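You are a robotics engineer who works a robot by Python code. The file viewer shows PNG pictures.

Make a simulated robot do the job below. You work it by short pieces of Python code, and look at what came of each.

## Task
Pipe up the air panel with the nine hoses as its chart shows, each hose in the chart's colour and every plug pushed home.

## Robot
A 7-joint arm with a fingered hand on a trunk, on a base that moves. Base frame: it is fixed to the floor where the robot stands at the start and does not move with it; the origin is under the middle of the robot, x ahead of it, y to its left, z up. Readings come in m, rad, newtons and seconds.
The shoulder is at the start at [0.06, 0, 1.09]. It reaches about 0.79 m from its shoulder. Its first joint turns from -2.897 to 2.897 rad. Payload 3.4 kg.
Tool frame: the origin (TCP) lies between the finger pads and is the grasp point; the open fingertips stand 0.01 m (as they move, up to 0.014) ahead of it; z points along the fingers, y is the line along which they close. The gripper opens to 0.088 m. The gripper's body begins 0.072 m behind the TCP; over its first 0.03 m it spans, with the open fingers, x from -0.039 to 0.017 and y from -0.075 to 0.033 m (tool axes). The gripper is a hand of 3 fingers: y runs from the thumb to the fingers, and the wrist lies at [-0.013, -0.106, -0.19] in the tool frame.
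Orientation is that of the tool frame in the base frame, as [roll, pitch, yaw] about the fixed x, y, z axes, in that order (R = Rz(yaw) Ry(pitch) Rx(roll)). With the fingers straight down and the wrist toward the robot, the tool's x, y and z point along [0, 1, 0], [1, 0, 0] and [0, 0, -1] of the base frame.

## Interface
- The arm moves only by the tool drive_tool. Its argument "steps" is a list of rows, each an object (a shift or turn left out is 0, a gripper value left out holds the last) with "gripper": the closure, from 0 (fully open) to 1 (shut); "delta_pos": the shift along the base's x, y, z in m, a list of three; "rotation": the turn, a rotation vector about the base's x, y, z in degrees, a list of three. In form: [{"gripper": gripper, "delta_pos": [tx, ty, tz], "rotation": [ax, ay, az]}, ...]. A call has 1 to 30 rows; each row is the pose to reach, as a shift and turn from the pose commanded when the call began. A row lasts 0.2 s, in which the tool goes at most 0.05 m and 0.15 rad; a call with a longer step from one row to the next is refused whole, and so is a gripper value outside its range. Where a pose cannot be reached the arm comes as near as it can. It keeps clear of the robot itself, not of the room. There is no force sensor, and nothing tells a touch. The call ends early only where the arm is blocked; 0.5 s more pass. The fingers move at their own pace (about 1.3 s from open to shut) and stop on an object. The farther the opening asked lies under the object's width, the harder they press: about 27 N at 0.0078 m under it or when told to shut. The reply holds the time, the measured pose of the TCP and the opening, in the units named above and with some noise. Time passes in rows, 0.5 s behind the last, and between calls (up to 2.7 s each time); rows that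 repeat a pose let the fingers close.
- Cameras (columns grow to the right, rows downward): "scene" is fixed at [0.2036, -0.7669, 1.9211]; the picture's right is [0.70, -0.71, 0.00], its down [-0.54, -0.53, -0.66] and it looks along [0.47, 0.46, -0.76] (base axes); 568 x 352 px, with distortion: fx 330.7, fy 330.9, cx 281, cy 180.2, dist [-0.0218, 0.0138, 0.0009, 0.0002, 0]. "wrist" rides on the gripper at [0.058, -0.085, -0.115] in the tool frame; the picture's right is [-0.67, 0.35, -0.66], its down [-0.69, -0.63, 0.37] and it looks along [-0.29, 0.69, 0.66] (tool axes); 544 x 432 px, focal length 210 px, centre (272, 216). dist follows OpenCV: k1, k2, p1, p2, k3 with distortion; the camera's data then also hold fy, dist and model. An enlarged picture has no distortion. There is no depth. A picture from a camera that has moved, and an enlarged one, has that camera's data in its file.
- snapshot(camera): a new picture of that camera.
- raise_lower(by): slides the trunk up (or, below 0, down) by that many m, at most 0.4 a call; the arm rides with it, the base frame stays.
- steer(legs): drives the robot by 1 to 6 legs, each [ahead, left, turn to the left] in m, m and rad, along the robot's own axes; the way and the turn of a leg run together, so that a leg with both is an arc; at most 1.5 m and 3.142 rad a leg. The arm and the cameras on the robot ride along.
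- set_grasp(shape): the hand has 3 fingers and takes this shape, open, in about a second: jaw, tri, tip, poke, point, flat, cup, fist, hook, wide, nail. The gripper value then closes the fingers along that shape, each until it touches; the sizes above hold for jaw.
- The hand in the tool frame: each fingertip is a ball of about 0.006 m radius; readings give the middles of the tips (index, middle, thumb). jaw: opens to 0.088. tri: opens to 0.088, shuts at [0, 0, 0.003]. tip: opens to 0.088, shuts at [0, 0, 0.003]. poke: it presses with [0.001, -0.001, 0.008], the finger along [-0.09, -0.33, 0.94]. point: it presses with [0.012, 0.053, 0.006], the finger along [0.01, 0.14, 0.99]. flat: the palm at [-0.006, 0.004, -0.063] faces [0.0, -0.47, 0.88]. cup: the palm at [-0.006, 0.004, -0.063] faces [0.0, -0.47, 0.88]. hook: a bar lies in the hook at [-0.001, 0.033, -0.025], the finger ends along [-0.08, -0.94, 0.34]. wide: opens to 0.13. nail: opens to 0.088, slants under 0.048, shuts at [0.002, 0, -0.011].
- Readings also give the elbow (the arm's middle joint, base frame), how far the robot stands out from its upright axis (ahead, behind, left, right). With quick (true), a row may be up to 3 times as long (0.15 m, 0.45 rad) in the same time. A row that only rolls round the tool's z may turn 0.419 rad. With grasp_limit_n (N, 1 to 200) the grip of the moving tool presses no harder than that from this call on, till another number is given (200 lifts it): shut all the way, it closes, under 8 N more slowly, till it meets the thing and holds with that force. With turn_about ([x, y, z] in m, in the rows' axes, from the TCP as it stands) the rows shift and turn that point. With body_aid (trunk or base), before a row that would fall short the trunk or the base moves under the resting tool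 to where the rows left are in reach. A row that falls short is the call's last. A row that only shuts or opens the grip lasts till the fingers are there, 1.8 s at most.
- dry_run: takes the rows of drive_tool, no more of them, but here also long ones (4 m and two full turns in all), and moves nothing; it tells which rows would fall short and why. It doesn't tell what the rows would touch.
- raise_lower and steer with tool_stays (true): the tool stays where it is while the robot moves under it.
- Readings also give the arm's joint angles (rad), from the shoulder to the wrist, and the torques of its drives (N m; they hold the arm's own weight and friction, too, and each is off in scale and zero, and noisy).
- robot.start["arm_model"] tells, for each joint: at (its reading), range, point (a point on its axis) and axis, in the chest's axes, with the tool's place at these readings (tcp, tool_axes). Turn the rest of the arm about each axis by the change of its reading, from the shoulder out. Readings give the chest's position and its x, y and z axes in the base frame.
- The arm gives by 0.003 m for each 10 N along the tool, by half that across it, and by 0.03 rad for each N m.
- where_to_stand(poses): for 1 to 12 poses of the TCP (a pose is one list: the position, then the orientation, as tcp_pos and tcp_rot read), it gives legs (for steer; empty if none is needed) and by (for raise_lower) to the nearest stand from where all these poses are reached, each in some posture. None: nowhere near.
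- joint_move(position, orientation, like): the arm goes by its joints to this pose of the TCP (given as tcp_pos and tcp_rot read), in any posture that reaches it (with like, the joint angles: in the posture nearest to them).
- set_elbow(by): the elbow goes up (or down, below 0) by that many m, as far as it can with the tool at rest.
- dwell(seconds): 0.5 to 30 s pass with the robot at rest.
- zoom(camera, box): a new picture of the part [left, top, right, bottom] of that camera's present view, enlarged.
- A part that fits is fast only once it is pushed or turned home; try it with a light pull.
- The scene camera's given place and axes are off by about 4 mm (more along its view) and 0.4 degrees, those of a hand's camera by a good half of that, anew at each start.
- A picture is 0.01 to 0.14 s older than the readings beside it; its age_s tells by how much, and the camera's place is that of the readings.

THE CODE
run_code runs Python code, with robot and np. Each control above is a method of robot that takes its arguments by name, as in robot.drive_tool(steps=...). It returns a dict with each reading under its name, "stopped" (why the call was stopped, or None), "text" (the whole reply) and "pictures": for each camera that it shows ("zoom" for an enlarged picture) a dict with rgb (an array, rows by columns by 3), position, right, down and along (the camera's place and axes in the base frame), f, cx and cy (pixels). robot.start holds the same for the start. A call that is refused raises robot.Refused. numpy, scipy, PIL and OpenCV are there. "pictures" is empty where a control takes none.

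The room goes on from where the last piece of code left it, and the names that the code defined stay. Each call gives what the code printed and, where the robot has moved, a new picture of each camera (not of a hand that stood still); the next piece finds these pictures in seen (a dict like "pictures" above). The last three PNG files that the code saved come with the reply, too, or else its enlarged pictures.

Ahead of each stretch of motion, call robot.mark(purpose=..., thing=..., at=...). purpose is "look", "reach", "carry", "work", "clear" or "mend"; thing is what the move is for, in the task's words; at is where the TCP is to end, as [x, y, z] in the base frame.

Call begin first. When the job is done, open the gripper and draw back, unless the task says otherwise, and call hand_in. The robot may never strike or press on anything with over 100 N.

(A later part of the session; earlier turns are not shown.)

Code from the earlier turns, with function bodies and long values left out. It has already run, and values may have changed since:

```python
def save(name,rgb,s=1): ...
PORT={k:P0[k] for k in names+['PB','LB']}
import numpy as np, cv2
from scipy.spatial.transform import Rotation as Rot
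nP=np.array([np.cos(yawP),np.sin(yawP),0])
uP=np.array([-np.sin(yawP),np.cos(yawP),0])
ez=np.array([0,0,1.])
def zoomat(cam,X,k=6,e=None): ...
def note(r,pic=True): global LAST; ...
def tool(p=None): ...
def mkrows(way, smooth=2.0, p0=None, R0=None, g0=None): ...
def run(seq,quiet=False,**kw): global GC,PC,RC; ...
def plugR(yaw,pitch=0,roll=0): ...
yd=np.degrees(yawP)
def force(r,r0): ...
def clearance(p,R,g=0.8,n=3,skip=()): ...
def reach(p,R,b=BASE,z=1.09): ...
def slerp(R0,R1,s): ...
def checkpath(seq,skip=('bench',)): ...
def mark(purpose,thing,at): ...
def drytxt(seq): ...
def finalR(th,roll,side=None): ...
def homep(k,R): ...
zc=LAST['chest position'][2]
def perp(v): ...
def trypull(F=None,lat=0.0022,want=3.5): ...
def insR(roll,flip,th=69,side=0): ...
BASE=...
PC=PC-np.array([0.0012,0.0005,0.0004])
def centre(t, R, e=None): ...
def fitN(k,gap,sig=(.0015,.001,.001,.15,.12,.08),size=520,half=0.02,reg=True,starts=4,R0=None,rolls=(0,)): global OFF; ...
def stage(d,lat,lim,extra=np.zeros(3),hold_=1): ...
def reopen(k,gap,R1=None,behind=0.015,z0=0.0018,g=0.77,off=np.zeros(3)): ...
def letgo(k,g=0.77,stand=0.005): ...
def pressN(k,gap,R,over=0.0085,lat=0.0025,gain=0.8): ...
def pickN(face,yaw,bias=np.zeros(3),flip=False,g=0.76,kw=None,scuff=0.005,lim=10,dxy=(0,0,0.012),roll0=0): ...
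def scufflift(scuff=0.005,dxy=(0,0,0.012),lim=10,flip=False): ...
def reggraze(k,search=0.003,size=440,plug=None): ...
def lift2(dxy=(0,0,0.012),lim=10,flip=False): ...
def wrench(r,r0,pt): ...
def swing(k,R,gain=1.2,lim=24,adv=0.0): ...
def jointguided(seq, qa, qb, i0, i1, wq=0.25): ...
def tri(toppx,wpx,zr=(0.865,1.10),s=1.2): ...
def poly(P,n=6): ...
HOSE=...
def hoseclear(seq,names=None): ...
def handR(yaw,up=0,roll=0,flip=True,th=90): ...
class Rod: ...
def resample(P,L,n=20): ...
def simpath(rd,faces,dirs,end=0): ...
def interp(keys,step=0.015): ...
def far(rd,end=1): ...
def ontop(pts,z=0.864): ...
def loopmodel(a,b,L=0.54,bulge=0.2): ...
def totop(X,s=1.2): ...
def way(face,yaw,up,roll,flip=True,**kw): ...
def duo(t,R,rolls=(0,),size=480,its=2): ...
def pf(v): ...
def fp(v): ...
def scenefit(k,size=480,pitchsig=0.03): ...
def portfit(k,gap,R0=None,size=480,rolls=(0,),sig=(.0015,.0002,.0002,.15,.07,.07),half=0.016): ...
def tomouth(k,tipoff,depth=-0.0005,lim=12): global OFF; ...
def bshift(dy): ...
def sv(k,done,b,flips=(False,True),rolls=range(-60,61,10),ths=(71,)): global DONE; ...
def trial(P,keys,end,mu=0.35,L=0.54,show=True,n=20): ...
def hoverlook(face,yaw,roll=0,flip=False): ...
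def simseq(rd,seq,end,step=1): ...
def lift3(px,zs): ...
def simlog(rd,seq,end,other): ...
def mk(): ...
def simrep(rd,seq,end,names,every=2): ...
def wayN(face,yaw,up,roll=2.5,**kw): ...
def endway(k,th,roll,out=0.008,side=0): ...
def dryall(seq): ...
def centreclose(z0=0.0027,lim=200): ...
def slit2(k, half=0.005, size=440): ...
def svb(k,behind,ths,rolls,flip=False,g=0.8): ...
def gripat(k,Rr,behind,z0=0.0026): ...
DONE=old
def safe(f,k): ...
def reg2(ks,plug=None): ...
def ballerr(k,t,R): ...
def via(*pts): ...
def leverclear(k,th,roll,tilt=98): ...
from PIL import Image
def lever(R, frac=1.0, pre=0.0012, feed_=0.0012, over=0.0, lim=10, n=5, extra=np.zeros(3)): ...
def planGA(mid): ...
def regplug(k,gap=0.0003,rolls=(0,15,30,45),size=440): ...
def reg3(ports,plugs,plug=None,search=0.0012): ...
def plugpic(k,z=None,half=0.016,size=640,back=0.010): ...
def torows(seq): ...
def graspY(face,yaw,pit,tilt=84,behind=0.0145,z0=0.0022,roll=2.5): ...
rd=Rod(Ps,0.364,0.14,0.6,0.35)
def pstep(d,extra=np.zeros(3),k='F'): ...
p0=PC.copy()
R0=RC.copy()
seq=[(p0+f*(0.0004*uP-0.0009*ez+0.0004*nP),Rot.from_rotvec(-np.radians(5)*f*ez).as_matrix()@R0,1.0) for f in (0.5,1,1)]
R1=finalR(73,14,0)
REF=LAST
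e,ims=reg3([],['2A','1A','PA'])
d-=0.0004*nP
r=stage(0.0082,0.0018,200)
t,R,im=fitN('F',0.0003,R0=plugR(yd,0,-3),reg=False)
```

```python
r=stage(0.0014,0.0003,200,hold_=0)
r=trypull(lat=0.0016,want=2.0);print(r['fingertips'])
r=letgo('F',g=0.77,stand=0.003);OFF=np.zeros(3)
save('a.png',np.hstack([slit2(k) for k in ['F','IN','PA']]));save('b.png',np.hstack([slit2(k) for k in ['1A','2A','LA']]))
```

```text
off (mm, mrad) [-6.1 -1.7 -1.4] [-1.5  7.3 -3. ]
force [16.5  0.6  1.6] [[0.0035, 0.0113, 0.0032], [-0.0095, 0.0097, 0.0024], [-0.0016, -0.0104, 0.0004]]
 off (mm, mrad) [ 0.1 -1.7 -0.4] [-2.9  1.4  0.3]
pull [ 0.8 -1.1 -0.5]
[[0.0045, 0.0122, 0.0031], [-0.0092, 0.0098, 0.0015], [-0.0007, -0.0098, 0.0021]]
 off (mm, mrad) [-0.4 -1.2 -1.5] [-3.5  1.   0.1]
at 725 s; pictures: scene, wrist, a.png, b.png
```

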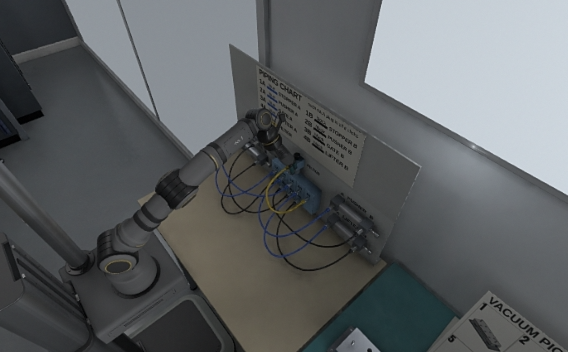

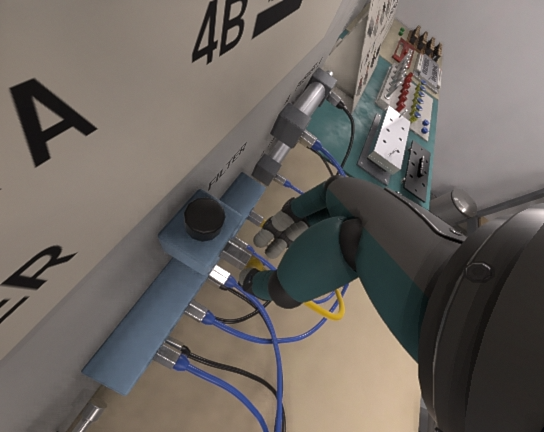

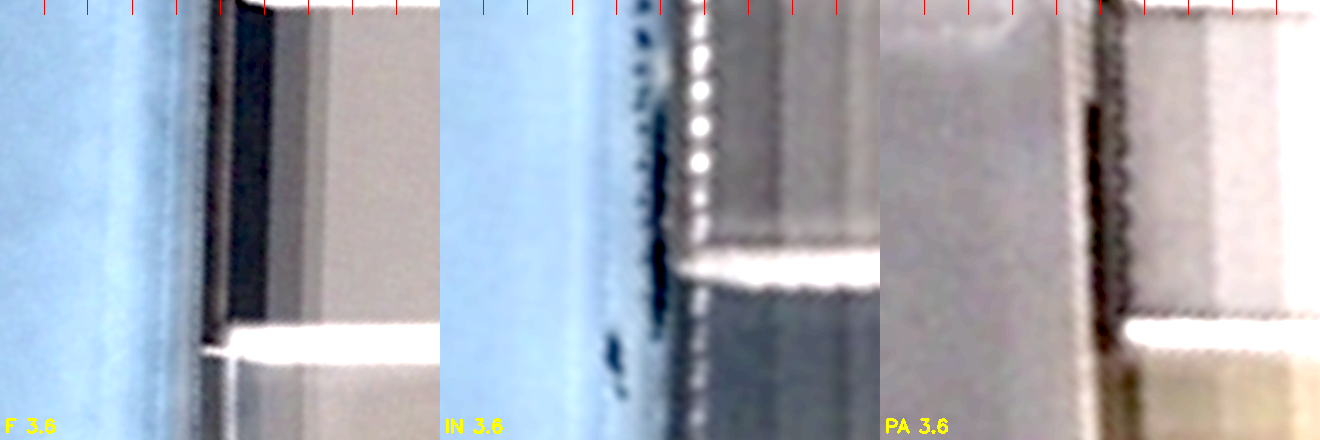

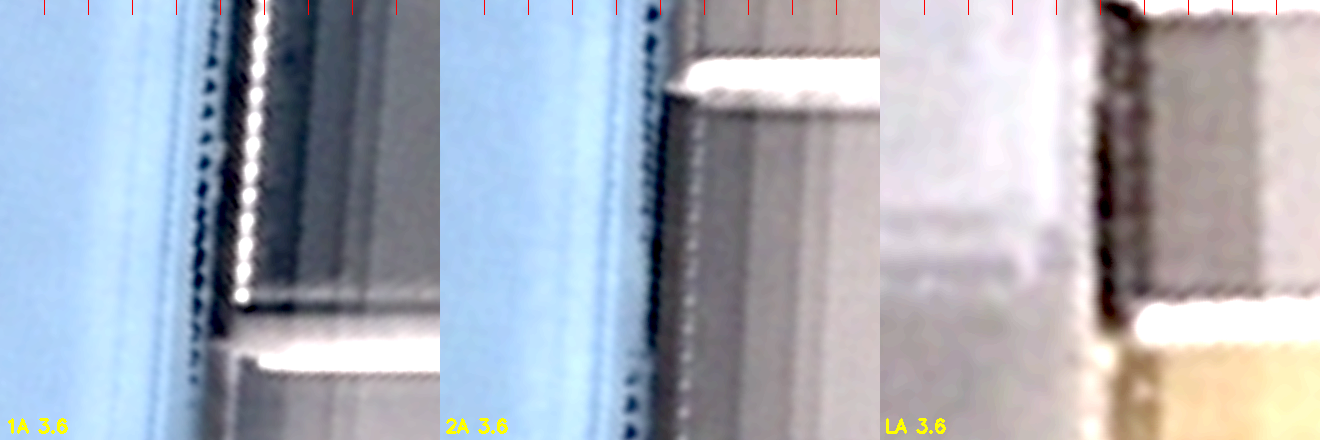

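```python
DONE.append('F')
def best(k):
    out=[]
    for flip in (False,True):
        for th in (45,55,62,68,74,82,90):
            for roll in range(-100,101,10):
                Rr=insR(roll,flip,th);p=PORT[k]-nP*(0.0115 if not flip else 0.0135)-Rr@np.array([0,0.0005,0.0026])
                c=[x for x in clearance(p,Rr,0.84,8) if not (x[0].split('-')[0] in('finger','thumb') and x[0].split('-')[1] in ('plug'+k,'hose'+k))]
                out.append((c[0][1],flip,th,roll,c[:3],round(reach(p+0.007*nP,Rr,BASE,zc),3)))
    out.sort(key=lambda x:-x[0]);return out[:4]
import time;t_=time.time()
for k in ['1B','2B','3B','4B']:
    print(k)
    for o in best(k): print('  ',o)
print(time.time()-t_)
```

```text
1B
   (5.2, True, 45, -100, [('finger-valve', 5.2), ('palm-hoseSB', 6.6), ('flange-hoseSB', 12.3)], np.float64(0.505))
   (5.2, True, 45, -90, [('finger-valve', 5.2), ('palm-hoseSB', 11.3), ('thumb-plug1A', 13.7)], np.float64(0.496))
   (5.2, True, 45, -80, [('finger-valve', 5.2), ('thumb-plug1A', 7.5), ('thumb-hose1A', 8.7)], np.float64(0.487))
   (4.2, False, 45, 100, [('palm-hose2B', 4.2), ('thumb-hose2B', 5.0), ('thumb-hose2A', 5.9)], np.float64(0.47))
2B
   (5.0, True, 45, -100, [('thumb-hose1B', 5.0), ('finger-valve', 5.2), ('thumb-hose1A', 5.9)], np.float64(0.491))
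   (4.2, False, 45, 100, [('palm-hose3B', 4.2), ('thumb-hose3B', 5.0), ('thumb-hose3A', 5.9)], np.float64(0.483))
   (2.8, True, 55, -100, [('finger-valve', 2.8), ('thumb-hose1B', 4.1), ('thumb-plug1B', 5.0)], np.float64(0.523))
   (1.1, True, 62, -100, [('thumb-plug1B', 1.1), ('finger-valve', 1.2), ('flange-hoseSB', 2.8)], np.float64(0.546))
3B
   (4.2, False, 45, 100, [('palm-hose4B', 4.2), ('thumb-hose4B', 5.0), ('thumb-hose4A', 5.9)], np.float64(0.5))
   (3.7, False, 55, 100, [('thumb-plug4B', 3.7), ('thumb-hose4B', 4.1), ('finger-valve', 4.5)], np.float64(0.532))
   (0.1, False, 62, 100, [('thumb-plug4B', 0.1), ('finger-valve', 3.2), ('thumb-hose4B', 4.3)], np.float64(0.555))
   (-0.9, False, 68, 100, [('thumb-plug4B', -0.9), ('finger-valve', 2.0), ('flange-hoseIN', 3.9)], np.float64(0.575))
4B
   (5.9, False, 45, 100, [('thumb-hoseIN', 5.9), ('finger-valve', 6.4), ('thumb-valve', 12.1)], np.float64(0.52))
   (4.5, False, 55, 100, [('finger-valve', 4.5), ('thumb-hoseIN', 7.2), ('thumb-valve', 10.3)], np.float64(0.553))
   (3.2, False, 62, 100, [('finger-valve', 3.2), ('thumb-hoseIN', 8.6), ('thumb-plugIN', 8.9)], np.float64(0.576))
   (2.0, False, 68, 100, [('finger-valve', 2.0), ('flange-hoseLA', 7.4), ('thumb-valve', 7.6)], np.float64(0.596))
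10.97003960609436
at 725 s; pictures: none, as the robot has not moved
```

```python
def tryp(f,k,**kw):
    try: return f(k,**kw)
    except Exception as ex: print(k,ex);return np.zeros((kw.get('size',440),kw.get('size',440),3),np.uint8)
save('a.png',np.vstack([np.hstack([tryp(plugpic,k,size=440,half=0.02) for k in ks]) for ks in (['PA','PB','LA'],['LB','IN','4A'])]))
save('b.png',np.hstack([tryp(plugpic,k,size=440,half=0.02) for k in ['1B','2B','F']]))
```

```text
at 725 s; pictures: a.png, b.png
```

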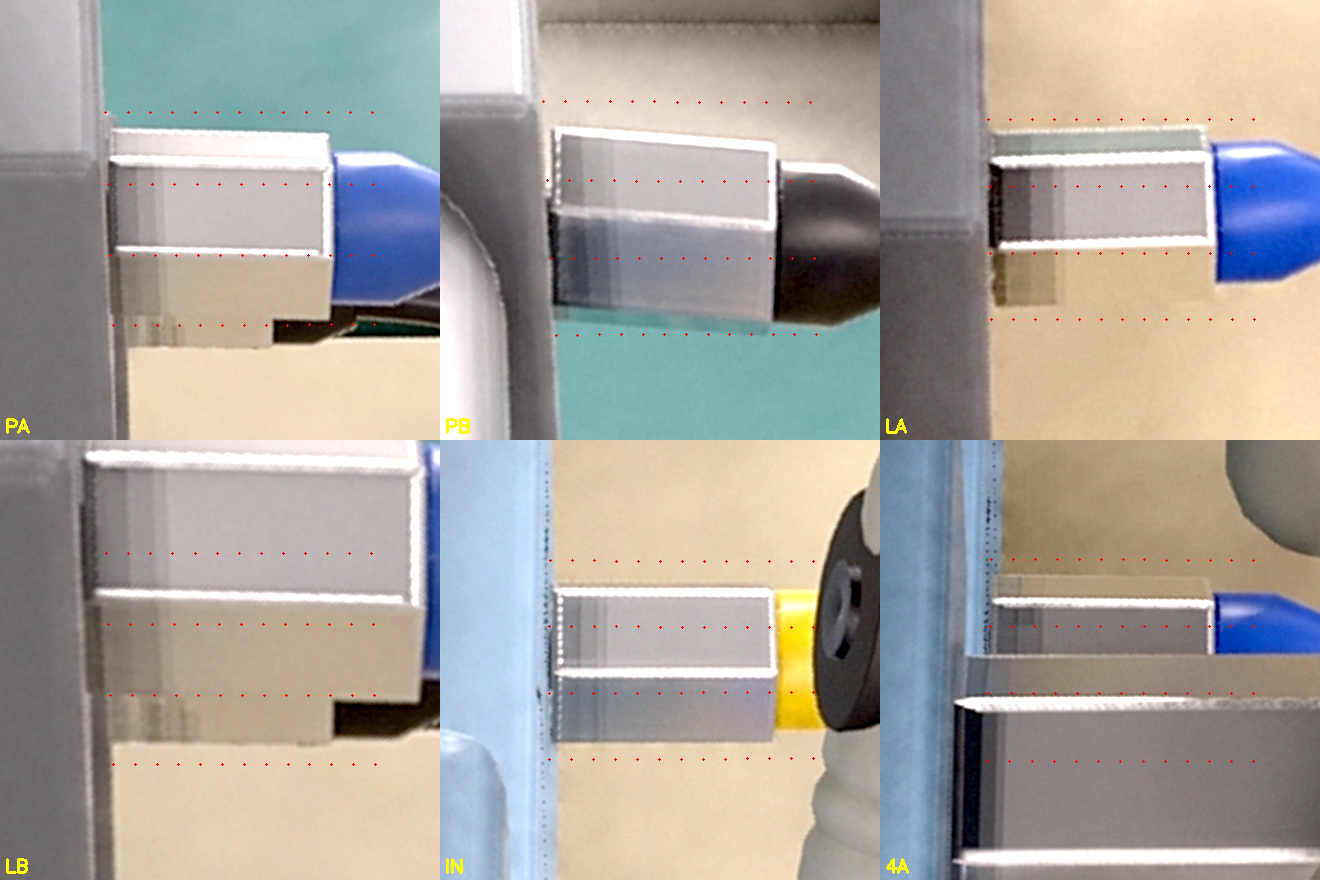

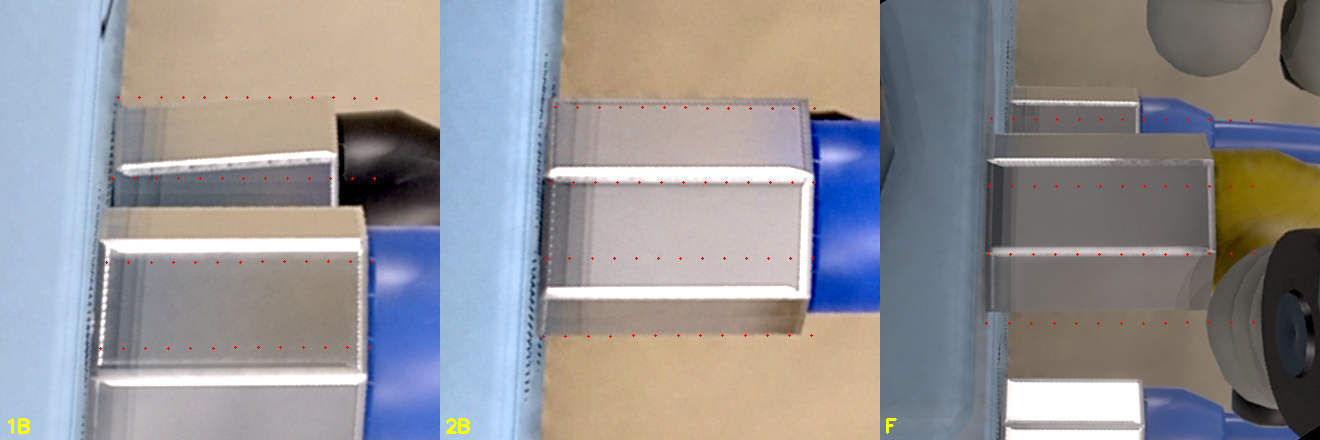

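```python
HOSE['Y']=rd.X.copy()
pe=np.array([0.58,-0.20,1.13])
W=[dict(p=PC-0.022*nP+0.022*ez,R=RC,v=0.022,g=0.72),dict(p=np.array([0.68,-0.225,1.135]),R=slerp(RC,handR(-5,5,5,False),0.5),v=0.04,g=0.35),dict(p=pe,R=handR(-5,5,5,False),v=0.035,g=0.0)]
seq=mkrows(W);print(len(seq),hoseclear(seq))
if checkpath(seq):
    mark('clear','the piped air panel',pe)
    r=run(seq+[seq[-1]],grasp_limit_n=200,quiet=True);print(r['stopped'],r['opening'],r['tcp_pos'])
    ims=[]
    for X in (np.array([0.76,-0.03,0.98]),np.array([0.76,-0.25,0.99]),np.array([0.74,-0.47,0.98])):
        p=zoomat('scene',X,4);ims.append(cv2.resize(p['rgb'],(852,528),interpolation=cv2.INTER_CUBIC))
    save('a.png',np.vstack(ims[:2]));save('b.png',ims[2])
    r_=robot.snapshot(camera='scene');Image.fromarray(r_['pictures']['scene']['rgb']).resize((1420,880),Image.LANCZOS).save('s.png')
```

```text
9 (0.0271, 0, 'finger', 'Y')
9 rows; least clearance (0, ('finger-plugF', 14.4)) every row is in reach
 off (mm, mrad) [-0.4 -2.4 -1.1] [ 0.4 -3.4 -0.7]
None 0.0805 [0.5787, -0.2018, 1.1282]
at 732 s; pictures: scene, wrist, a.png, b.png, s.png
```

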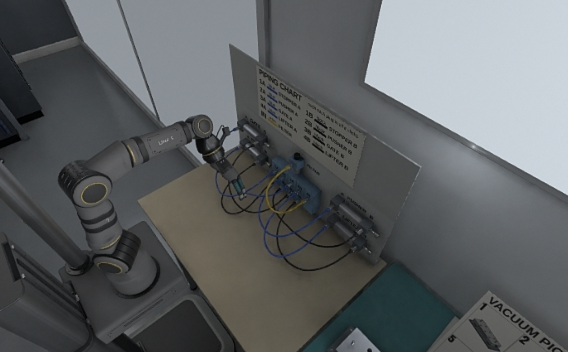

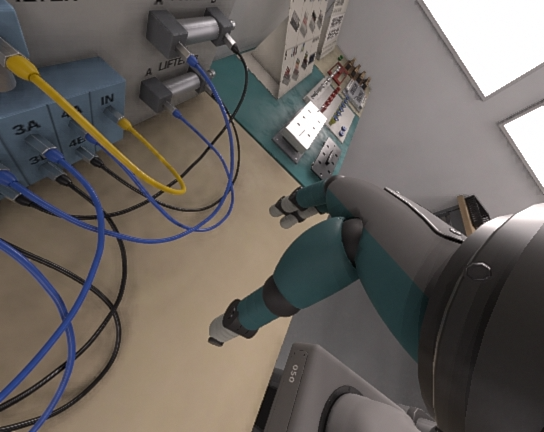

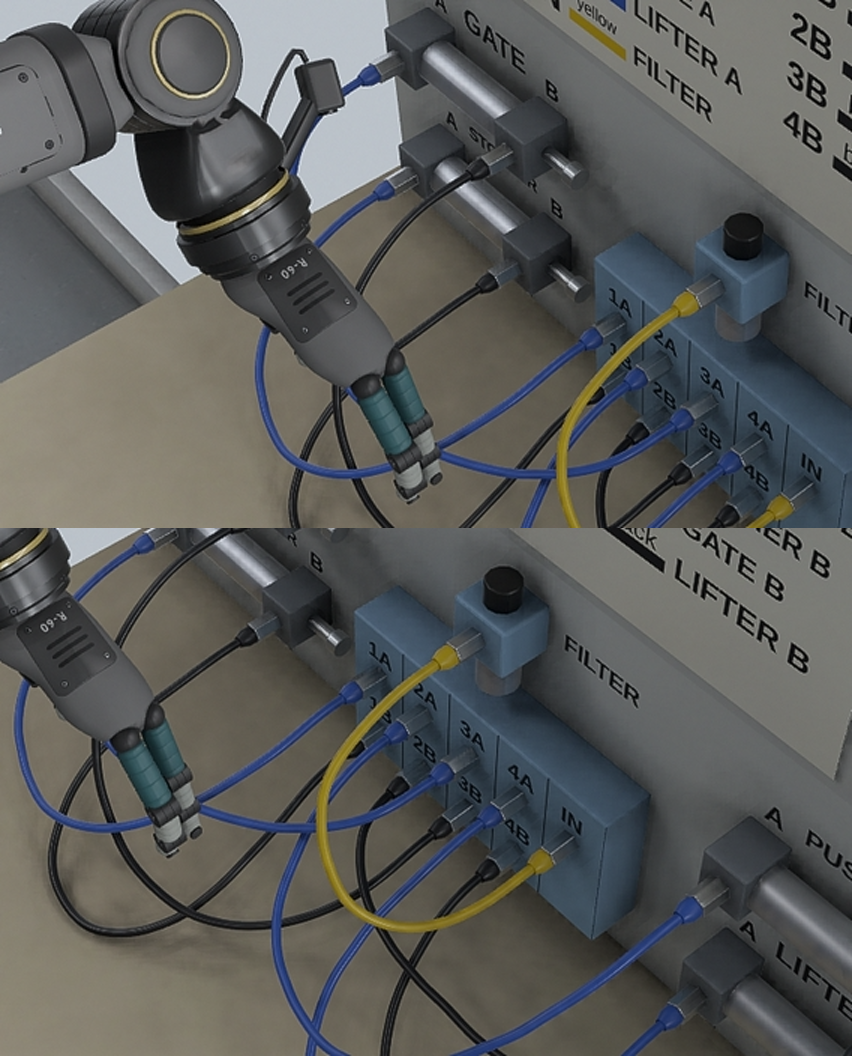

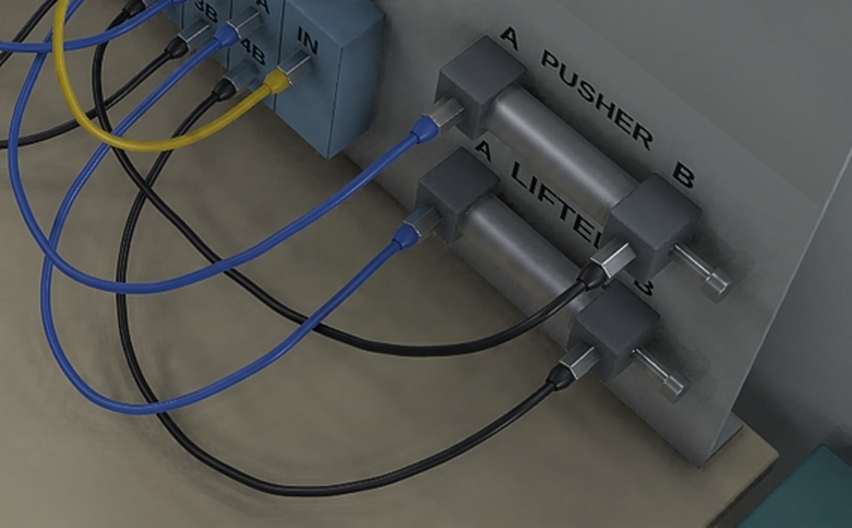

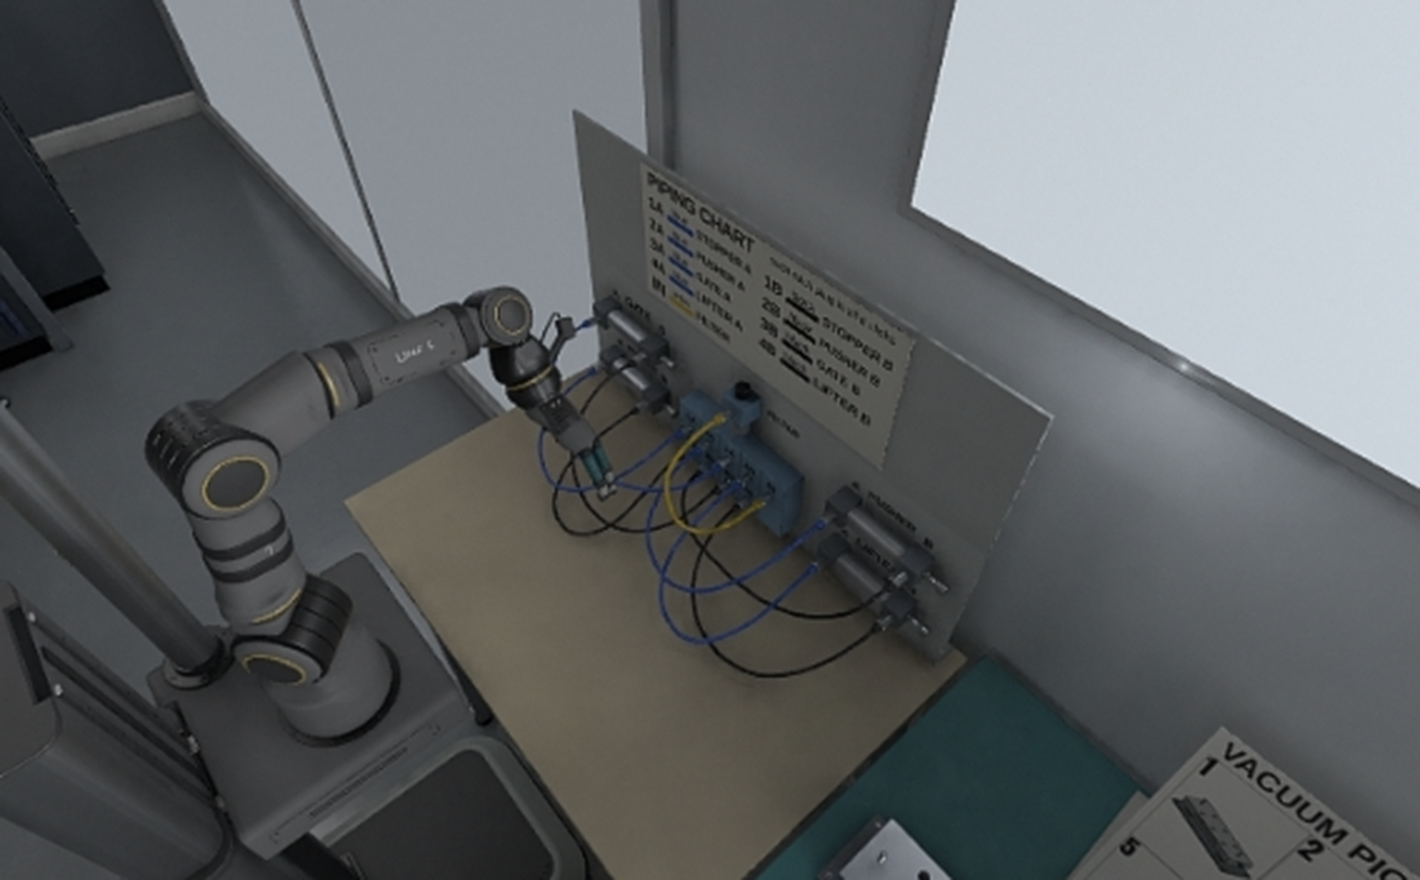

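```python
z=robot.zoom(camera='scene',box=[245,55,385,195]);Image.fromarray(z['pictures']['zoom']['rgb']).resize((1000,1000),Image.LANCZOS).save('a.png')
print(hoseclear([(PC,RC,0.0)]),len(set(DONE)))
```

```text
(0.1341, 0, 'finger', 'Y') 18
at 734 s; pictures: a.png
```

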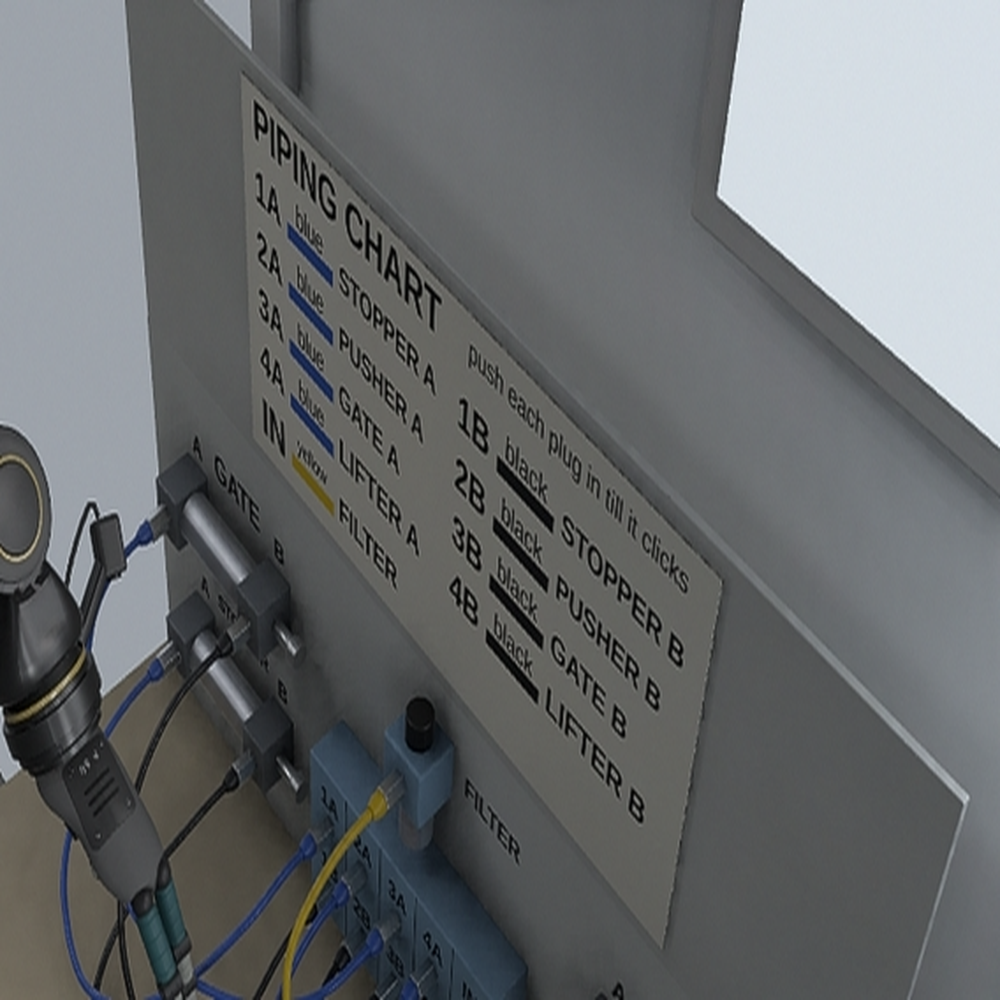

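Request:
hand_in()

```text
Handed in.
```

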